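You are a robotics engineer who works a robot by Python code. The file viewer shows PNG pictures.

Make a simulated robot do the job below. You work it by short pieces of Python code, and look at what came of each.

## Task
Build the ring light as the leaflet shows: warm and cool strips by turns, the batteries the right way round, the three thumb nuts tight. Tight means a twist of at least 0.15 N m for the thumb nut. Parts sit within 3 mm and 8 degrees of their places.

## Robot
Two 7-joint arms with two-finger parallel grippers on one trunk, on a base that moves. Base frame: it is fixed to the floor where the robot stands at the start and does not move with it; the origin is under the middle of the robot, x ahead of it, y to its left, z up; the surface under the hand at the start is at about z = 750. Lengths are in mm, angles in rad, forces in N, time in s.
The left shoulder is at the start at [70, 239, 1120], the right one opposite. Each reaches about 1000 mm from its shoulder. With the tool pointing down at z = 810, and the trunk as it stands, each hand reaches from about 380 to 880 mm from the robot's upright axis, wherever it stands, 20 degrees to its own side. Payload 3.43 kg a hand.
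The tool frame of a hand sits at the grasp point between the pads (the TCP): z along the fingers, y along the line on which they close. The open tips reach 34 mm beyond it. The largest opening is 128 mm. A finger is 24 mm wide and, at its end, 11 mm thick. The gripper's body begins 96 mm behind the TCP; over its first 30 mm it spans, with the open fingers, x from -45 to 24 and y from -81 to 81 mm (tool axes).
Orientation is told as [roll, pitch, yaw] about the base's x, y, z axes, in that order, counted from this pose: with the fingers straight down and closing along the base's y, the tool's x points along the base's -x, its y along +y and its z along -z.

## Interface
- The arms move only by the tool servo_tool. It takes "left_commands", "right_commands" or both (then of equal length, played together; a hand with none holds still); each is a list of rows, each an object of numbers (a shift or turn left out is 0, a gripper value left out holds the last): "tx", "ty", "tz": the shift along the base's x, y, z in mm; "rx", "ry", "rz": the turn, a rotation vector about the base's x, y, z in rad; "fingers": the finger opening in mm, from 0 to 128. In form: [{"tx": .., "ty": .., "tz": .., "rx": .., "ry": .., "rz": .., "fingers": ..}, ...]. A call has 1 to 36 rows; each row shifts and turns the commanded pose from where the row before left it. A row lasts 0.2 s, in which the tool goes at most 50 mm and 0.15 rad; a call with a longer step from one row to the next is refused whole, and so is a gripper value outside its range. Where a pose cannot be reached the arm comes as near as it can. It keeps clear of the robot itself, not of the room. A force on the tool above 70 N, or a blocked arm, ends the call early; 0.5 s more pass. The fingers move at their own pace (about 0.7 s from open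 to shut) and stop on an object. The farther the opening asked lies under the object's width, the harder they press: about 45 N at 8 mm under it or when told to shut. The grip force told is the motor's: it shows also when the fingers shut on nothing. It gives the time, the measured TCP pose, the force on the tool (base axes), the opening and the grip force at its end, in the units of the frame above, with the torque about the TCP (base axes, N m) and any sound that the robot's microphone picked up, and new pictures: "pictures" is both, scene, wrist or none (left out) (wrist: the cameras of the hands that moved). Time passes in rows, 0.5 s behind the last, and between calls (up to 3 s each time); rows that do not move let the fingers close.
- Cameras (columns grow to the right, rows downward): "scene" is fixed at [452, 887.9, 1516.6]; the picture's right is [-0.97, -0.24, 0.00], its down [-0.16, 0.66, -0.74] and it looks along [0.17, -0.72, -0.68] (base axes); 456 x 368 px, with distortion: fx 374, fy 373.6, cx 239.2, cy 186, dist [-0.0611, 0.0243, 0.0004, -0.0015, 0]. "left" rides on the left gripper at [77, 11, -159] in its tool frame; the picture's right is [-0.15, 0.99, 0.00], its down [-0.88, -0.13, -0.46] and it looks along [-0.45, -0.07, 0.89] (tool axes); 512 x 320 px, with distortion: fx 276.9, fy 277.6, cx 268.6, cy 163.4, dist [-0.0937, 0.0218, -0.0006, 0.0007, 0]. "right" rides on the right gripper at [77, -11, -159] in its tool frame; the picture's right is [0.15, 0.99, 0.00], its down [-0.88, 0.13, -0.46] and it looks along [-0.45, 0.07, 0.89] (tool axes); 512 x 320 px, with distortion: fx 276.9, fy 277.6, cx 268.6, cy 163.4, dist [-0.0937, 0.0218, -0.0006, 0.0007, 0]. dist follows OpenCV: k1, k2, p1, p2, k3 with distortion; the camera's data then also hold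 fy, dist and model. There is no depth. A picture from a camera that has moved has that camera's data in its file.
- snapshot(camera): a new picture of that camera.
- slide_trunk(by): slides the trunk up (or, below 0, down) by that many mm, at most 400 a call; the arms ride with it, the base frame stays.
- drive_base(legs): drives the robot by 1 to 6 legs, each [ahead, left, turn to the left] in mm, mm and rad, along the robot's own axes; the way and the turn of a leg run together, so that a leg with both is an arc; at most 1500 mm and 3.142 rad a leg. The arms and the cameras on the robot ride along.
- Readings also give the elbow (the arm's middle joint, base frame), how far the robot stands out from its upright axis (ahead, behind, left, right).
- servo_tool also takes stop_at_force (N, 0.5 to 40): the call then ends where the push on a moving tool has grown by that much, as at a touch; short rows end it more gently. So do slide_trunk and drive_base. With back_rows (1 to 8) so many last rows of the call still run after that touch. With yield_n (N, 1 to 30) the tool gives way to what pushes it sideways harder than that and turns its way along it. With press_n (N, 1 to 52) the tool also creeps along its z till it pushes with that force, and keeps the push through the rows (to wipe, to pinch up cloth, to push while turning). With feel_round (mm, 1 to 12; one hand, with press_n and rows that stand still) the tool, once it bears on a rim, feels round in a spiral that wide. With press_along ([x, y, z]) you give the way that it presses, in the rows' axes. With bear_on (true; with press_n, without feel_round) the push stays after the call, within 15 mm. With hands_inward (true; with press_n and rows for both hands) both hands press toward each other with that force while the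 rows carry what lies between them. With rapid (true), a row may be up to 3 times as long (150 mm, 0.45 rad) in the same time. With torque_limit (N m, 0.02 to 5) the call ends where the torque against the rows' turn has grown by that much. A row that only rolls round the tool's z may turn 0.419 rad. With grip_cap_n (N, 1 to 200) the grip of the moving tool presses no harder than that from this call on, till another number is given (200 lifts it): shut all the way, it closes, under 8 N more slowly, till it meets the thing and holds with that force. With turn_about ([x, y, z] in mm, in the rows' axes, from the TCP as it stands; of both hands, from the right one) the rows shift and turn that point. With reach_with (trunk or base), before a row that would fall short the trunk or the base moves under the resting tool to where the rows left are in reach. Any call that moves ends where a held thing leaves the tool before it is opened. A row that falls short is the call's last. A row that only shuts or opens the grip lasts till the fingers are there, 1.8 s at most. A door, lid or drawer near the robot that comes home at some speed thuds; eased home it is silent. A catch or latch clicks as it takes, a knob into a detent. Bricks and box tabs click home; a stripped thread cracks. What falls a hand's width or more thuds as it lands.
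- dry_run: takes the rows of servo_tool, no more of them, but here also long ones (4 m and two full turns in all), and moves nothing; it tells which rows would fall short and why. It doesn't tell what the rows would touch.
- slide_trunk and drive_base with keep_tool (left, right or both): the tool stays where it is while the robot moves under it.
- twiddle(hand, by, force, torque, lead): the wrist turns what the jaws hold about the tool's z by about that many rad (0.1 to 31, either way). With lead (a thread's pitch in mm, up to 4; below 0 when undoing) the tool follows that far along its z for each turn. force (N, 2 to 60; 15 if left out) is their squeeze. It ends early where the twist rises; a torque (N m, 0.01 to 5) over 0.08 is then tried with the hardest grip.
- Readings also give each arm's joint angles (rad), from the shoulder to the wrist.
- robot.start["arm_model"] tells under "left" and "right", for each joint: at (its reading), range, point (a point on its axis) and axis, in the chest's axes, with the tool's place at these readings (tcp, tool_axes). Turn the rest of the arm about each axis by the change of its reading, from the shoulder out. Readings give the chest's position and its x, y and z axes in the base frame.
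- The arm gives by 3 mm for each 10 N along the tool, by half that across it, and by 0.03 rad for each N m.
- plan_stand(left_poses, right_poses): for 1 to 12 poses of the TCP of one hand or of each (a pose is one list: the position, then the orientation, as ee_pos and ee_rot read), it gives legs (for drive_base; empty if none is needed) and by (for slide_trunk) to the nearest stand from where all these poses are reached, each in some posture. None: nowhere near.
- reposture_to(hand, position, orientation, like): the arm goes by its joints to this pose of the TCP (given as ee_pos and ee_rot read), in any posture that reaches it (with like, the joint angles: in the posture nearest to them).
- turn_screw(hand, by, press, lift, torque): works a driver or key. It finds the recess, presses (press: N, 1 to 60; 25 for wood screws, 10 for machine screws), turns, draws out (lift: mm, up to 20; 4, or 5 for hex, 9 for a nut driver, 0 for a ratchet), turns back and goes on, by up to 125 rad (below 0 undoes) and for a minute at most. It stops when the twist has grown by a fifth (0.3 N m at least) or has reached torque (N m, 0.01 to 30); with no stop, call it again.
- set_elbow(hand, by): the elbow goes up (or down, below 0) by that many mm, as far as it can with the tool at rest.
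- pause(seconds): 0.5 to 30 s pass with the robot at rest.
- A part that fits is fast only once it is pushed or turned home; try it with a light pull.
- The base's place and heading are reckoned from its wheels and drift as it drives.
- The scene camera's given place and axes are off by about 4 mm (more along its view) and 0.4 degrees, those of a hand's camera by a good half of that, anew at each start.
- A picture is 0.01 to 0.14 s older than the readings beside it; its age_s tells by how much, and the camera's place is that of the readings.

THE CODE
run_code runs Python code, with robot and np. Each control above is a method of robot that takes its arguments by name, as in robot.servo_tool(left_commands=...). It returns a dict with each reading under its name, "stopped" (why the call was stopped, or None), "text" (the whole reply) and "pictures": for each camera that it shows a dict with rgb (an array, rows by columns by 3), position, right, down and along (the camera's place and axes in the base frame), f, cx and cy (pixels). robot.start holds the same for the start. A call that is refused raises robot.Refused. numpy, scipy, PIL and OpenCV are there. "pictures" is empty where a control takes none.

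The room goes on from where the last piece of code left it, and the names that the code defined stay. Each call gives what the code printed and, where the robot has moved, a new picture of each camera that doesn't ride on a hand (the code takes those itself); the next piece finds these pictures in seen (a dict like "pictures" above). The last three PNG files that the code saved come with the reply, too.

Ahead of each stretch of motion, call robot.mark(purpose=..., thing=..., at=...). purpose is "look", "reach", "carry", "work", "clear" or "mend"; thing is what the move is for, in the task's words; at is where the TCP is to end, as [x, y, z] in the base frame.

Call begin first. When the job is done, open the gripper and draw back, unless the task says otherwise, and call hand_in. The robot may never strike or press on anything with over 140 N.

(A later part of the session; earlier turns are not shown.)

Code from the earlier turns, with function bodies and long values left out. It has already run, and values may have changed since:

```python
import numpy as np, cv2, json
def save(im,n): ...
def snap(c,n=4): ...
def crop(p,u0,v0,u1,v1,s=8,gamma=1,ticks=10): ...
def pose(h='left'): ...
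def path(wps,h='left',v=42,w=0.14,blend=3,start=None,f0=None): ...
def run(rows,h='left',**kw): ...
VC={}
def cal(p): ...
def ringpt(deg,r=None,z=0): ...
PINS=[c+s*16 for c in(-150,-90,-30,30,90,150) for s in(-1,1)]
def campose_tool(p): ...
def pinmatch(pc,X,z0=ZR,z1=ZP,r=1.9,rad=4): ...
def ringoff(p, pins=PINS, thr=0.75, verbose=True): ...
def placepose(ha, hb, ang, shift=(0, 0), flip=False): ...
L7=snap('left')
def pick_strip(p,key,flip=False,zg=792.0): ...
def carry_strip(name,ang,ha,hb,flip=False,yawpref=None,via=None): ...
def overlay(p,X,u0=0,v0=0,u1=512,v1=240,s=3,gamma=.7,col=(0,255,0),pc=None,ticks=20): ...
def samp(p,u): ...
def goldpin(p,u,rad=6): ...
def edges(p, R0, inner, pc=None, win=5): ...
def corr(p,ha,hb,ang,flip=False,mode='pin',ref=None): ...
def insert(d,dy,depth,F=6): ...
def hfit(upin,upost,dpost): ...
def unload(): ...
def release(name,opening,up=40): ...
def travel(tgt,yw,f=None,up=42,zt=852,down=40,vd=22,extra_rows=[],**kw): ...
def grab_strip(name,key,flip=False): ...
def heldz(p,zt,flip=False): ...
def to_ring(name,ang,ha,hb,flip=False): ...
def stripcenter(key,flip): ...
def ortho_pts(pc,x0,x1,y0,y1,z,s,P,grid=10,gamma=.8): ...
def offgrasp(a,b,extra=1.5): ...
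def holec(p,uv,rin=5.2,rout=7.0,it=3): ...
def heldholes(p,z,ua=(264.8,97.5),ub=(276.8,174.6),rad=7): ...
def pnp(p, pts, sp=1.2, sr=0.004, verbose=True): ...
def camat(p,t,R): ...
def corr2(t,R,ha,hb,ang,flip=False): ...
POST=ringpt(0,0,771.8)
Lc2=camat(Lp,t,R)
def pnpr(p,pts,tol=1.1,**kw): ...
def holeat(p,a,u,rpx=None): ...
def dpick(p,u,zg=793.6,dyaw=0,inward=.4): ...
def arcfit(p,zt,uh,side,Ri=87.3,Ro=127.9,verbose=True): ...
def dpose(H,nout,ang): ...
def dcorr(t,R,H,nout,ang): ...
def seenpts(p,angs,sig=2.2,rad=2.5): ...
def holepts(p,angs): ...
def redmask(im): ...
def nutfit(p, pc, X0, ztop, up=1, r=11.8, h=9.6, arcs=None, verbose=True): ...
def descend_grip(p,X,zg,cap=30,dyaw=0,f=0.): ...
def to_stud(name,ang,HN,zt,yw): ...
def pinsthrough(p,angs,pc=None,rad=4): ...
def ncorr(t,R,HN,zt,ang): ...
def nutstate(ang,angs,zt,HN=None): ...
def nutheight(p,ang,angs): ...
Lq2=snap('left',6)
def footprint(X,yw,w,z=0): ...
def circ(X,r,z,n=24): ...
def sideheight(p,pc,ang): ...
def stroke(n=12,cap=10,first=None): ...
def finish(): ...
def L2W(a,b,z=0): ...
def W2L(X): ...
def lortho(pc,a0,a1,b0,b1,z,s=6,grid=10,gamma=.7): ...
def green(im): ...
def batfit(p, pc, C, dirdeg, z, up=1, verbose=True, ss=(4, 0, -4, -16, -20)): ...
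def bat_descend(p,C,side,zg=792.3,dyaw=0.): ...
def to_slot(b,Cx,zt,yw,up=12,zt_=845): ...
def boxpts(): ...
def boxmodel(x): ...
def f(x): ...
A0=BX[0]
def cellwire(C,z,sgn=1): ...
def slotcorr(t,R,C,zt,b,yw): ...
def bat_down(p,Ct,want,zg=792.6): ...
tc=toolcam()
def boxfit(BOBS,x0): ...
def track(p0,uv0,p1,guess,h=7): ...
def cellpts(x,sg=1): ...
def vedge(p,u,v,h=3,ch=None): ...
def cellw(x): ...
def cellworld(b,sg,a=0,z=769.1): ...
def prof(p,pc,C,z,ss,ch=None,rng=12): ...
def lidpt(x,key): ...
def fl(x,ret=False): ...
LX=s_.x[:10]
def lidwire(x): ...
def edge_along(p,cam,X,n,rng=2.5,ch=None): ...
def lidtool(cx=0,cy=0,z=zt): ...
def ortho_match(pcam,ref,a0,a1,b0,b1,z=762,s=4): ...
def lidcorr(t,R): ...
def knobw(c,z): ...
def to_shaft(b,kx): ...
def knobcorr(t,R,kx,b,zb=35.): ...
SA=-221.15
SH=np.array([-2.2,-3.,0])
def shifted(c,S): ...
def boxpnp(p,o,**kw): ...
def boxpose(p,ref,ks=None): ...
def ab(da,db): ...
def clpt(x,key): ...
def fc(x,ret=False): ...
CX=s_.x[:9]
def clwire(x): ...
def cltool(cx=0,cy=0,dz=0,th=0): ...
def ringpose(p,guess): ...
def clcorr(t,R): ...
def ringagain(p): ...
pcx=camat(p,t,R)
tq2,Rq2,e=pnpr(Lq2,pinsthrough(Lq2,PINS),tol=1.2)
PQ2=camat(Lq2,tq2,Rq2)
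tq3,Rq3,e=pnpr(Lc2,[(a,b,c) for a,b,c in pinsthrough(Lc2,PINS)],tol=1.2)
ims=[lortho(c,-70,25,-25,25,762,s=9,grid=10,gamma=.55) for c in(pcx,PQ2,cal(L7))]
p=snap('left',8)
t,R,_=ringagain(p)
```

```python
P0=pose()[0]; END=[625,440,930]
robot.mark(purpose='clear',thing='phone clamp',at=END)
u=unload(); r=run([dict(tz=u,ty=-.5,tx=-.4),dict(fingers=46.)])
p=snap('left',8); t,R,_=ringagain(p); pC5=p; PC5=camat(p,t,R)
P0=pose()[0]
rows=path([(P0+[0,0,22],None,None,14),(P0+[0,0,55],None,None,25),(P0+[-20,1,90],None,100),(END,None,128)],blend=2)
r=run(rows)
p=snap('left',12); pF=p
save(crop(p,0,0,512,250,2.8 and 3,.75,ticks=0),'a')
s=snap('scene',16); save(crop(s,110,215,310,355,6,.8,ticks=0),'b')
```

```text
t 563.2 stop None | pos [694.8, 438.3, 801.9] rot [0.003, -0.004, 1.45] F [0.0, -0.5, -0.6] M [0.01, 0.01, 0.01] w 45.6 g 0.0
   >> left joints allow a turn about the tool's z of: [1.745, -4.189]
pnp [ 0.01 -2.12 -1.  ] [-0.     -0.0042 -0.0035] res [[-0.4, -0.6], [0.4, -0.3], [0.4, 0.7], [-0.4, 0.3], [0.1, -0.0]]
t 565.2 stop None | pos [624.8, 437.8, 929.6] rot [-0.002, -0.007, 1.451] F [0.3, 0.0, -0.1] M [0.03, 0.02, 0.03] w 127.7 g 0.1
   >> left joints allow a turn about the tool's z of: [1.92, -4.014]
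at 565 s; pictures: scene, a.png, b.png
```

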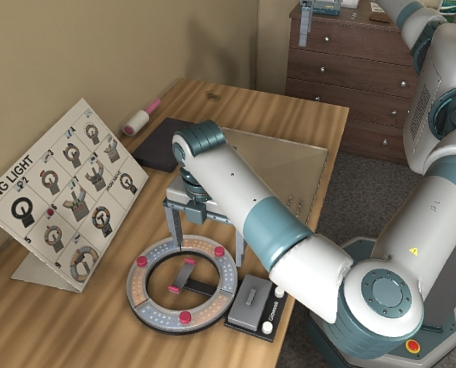

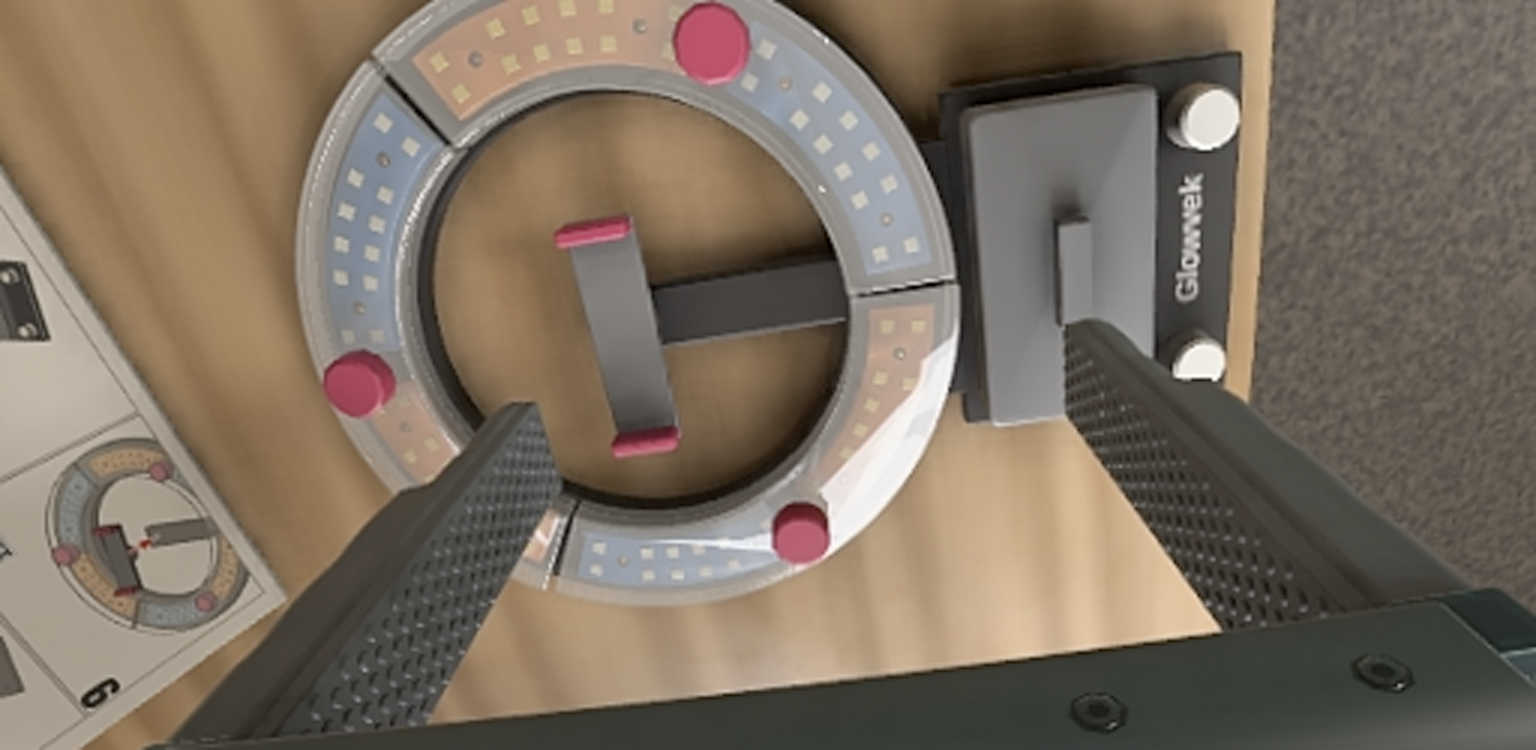

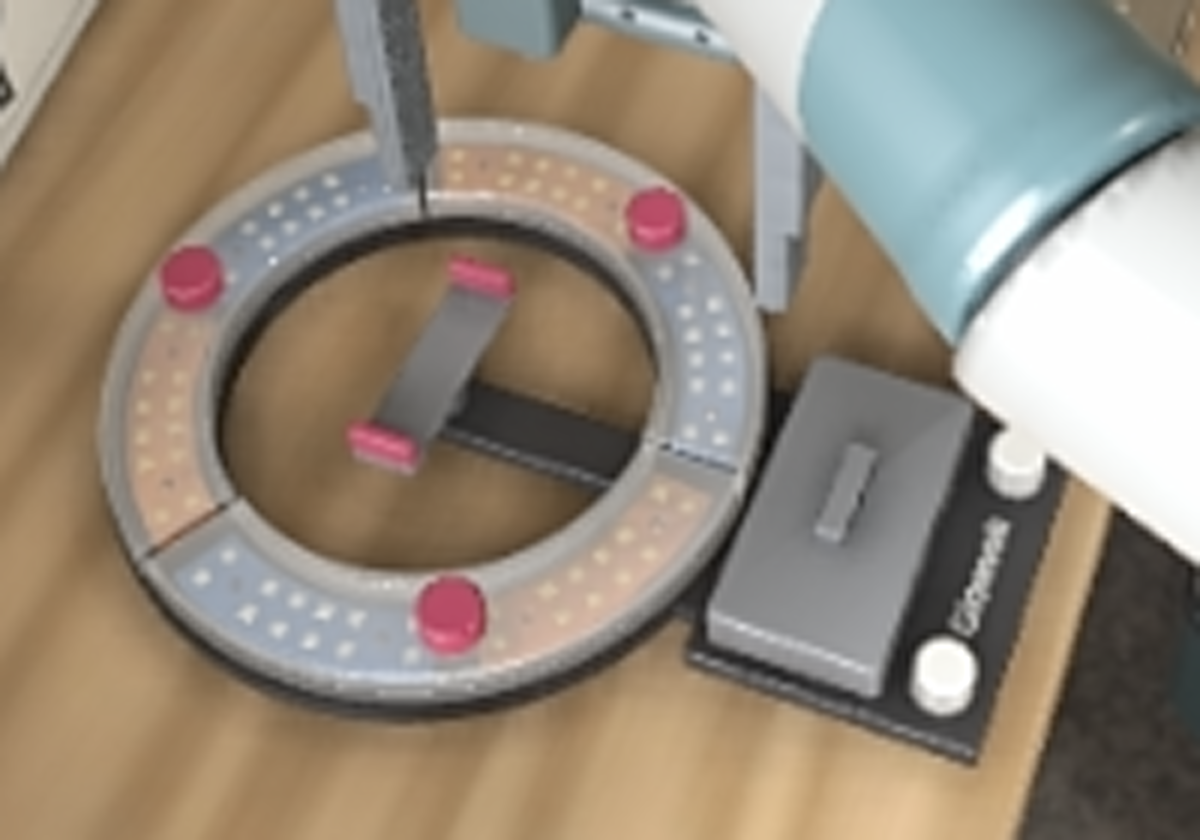

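```python
gF={-106:(640.5/3,26/3),-74:(475.5/3,60/3),-46:(384/3,159/3),-14:(361/3,308/3),14:(405/3,427.5/3),74:(623.5/3,561/3),166:(900.5/3,353/3),-166:(886.5/3,219/3),-134:(785.5/3,83/3)}
gF={a:np.array(u)-1/3 for a,u in gF.items()}
tF,RF,_=ringpose(pF,gF); PF=camat(pF,tF,RF)
def locc(a,b,r,z,n=24): return circ(L2W(a,b),r,z,n)
Wd=[locc(107.6*np.cos(np.radians(k)),107.6*np.sin(np.radians(k)),11,790) for k in(0,120,-120)]
Wd+=[locc(SA,b,9.5,776) for b in(45.6,-45.6)]
x=CX.copy(); x[:3]=[*POST[:2],-7.11]; x[5:8]+=762-753.7; Wd.append(clwire(x))
x=LX.copy(); x[:3]=[*L2W(A0,0)[:2],-7.11]; x[[5,8,9]]+=762-753.47; Wd.append(lidwire(x))
save(overlay(pF,np.concatenate(Wd),90,0,430,210,4,.75,pc=PF,ticks=0),'a')
im=lortho(PF,-140,140,-140,140,777.5,s=4,grid=20)
for k in(60,180,-60):
    for r_ in np.arange(84,134,3): cv2.circle(im,(int((140-r_*np.sin(np.radians(k)))*4),int((140-r_*np.cos(np.radians(k)))*4)),1,(255,0,0),-1)
for r_ in(88,127.5):
    for k in range(0,360,3): cv2.circle(im,(int((140-r_*np.sin(np.radians(k)))*4),int((140-r_*np.cos(np.radians(k)))*4)),1,(255,0,0),-1)
save(im,'b')
S_=dict(VC['S0']); S_['rgb']=s['rgb']; S_=shifted(S_,SH+[0,2,0])
save(overlay(s,np.concatenate(Wd),120,225,300,350,7,.8,pc=S_,ticks=0),'c')
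```

```text
pnp [-1.3  -2.78 -0.6 ] [-0.0004 -0.0018 -0.0067] res [[0.8, -0.2], [0.4, -0.2], [-0.4, 0.1], [0.3, 0.2], [-0.0, 0.3], [-0.5, -0.2], [0.4, -0.0], [-0.3, -0.0], [-0.7, -0.0]]
at 565 s; pictures: a.png, b.png, c.png
```

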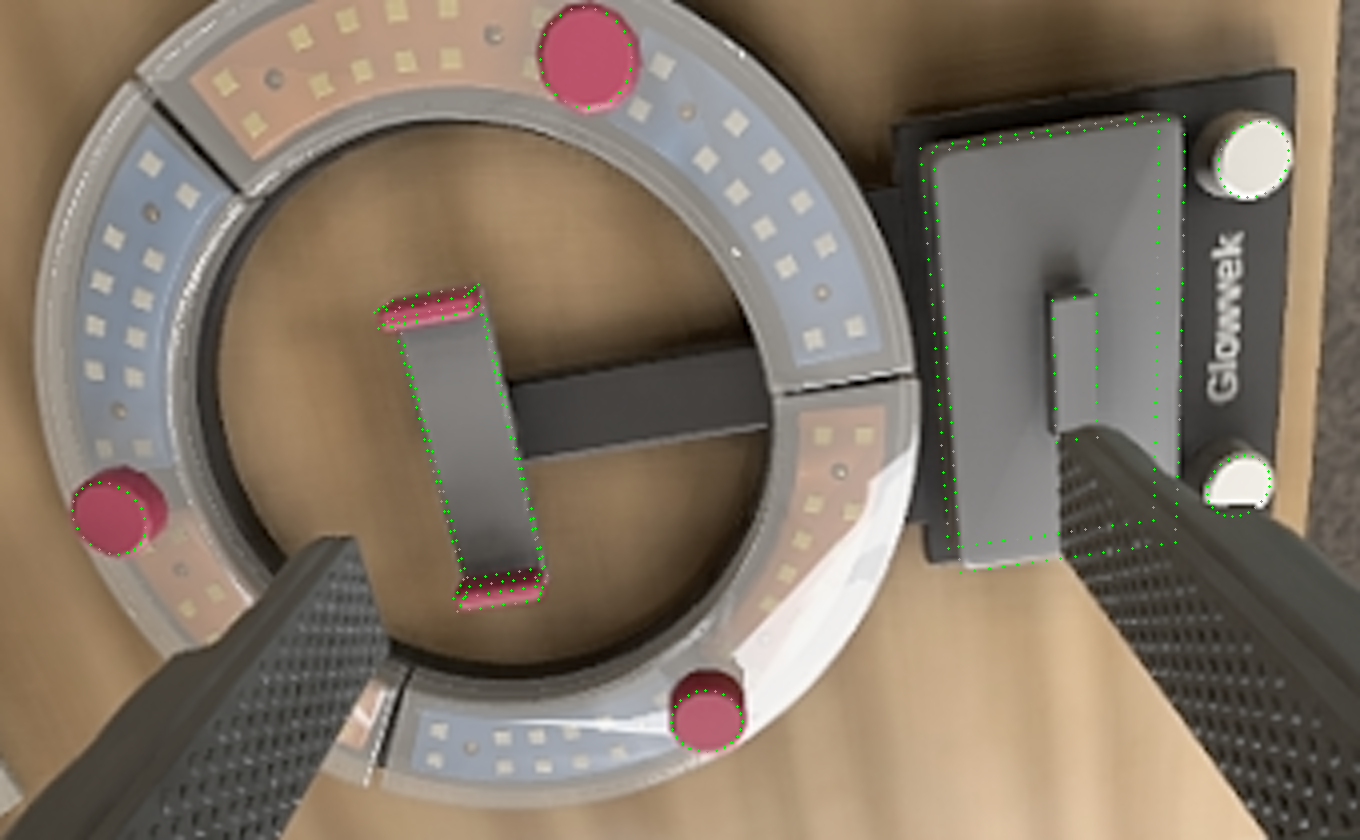

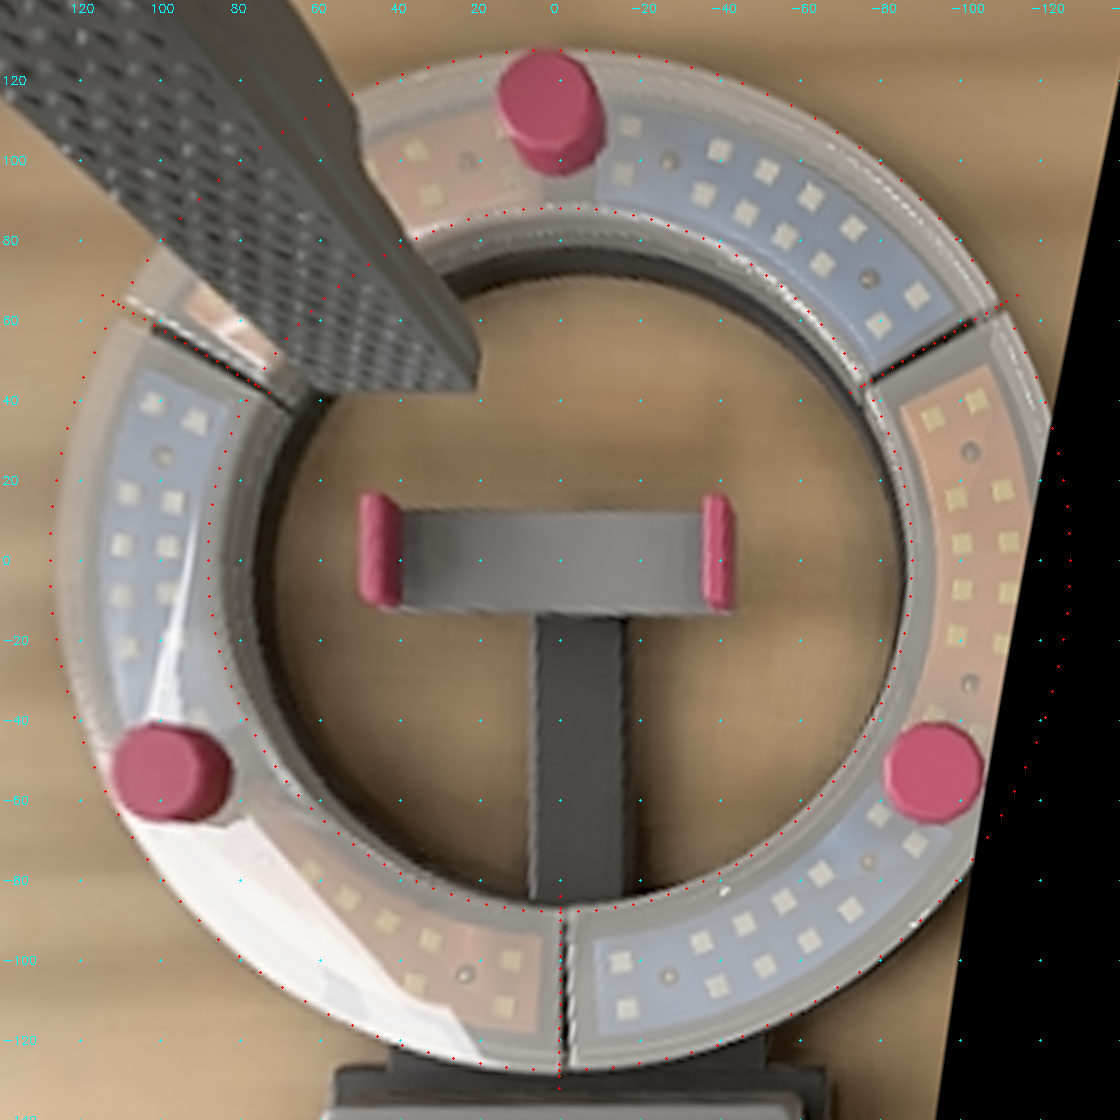

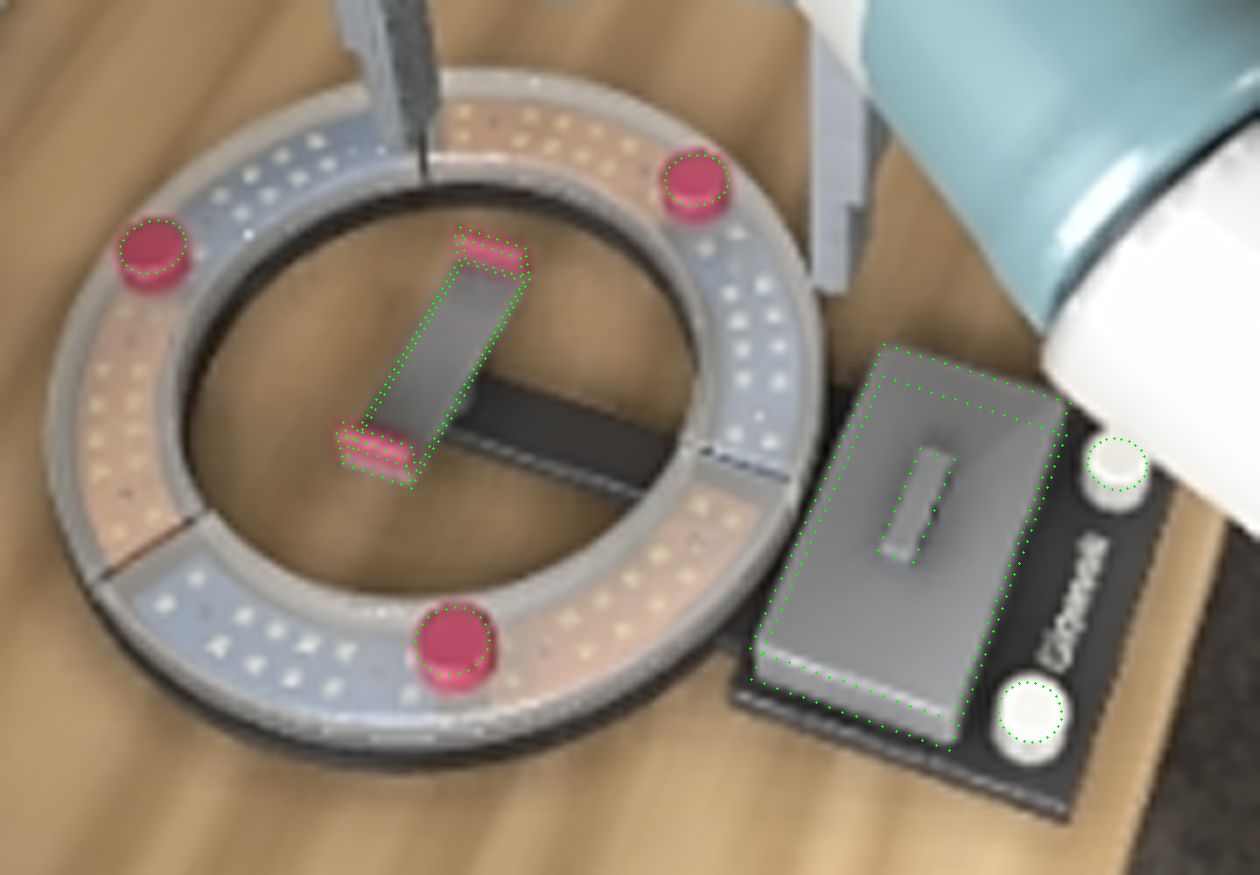

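Request:
hand_in()

```text
Handed in.
```

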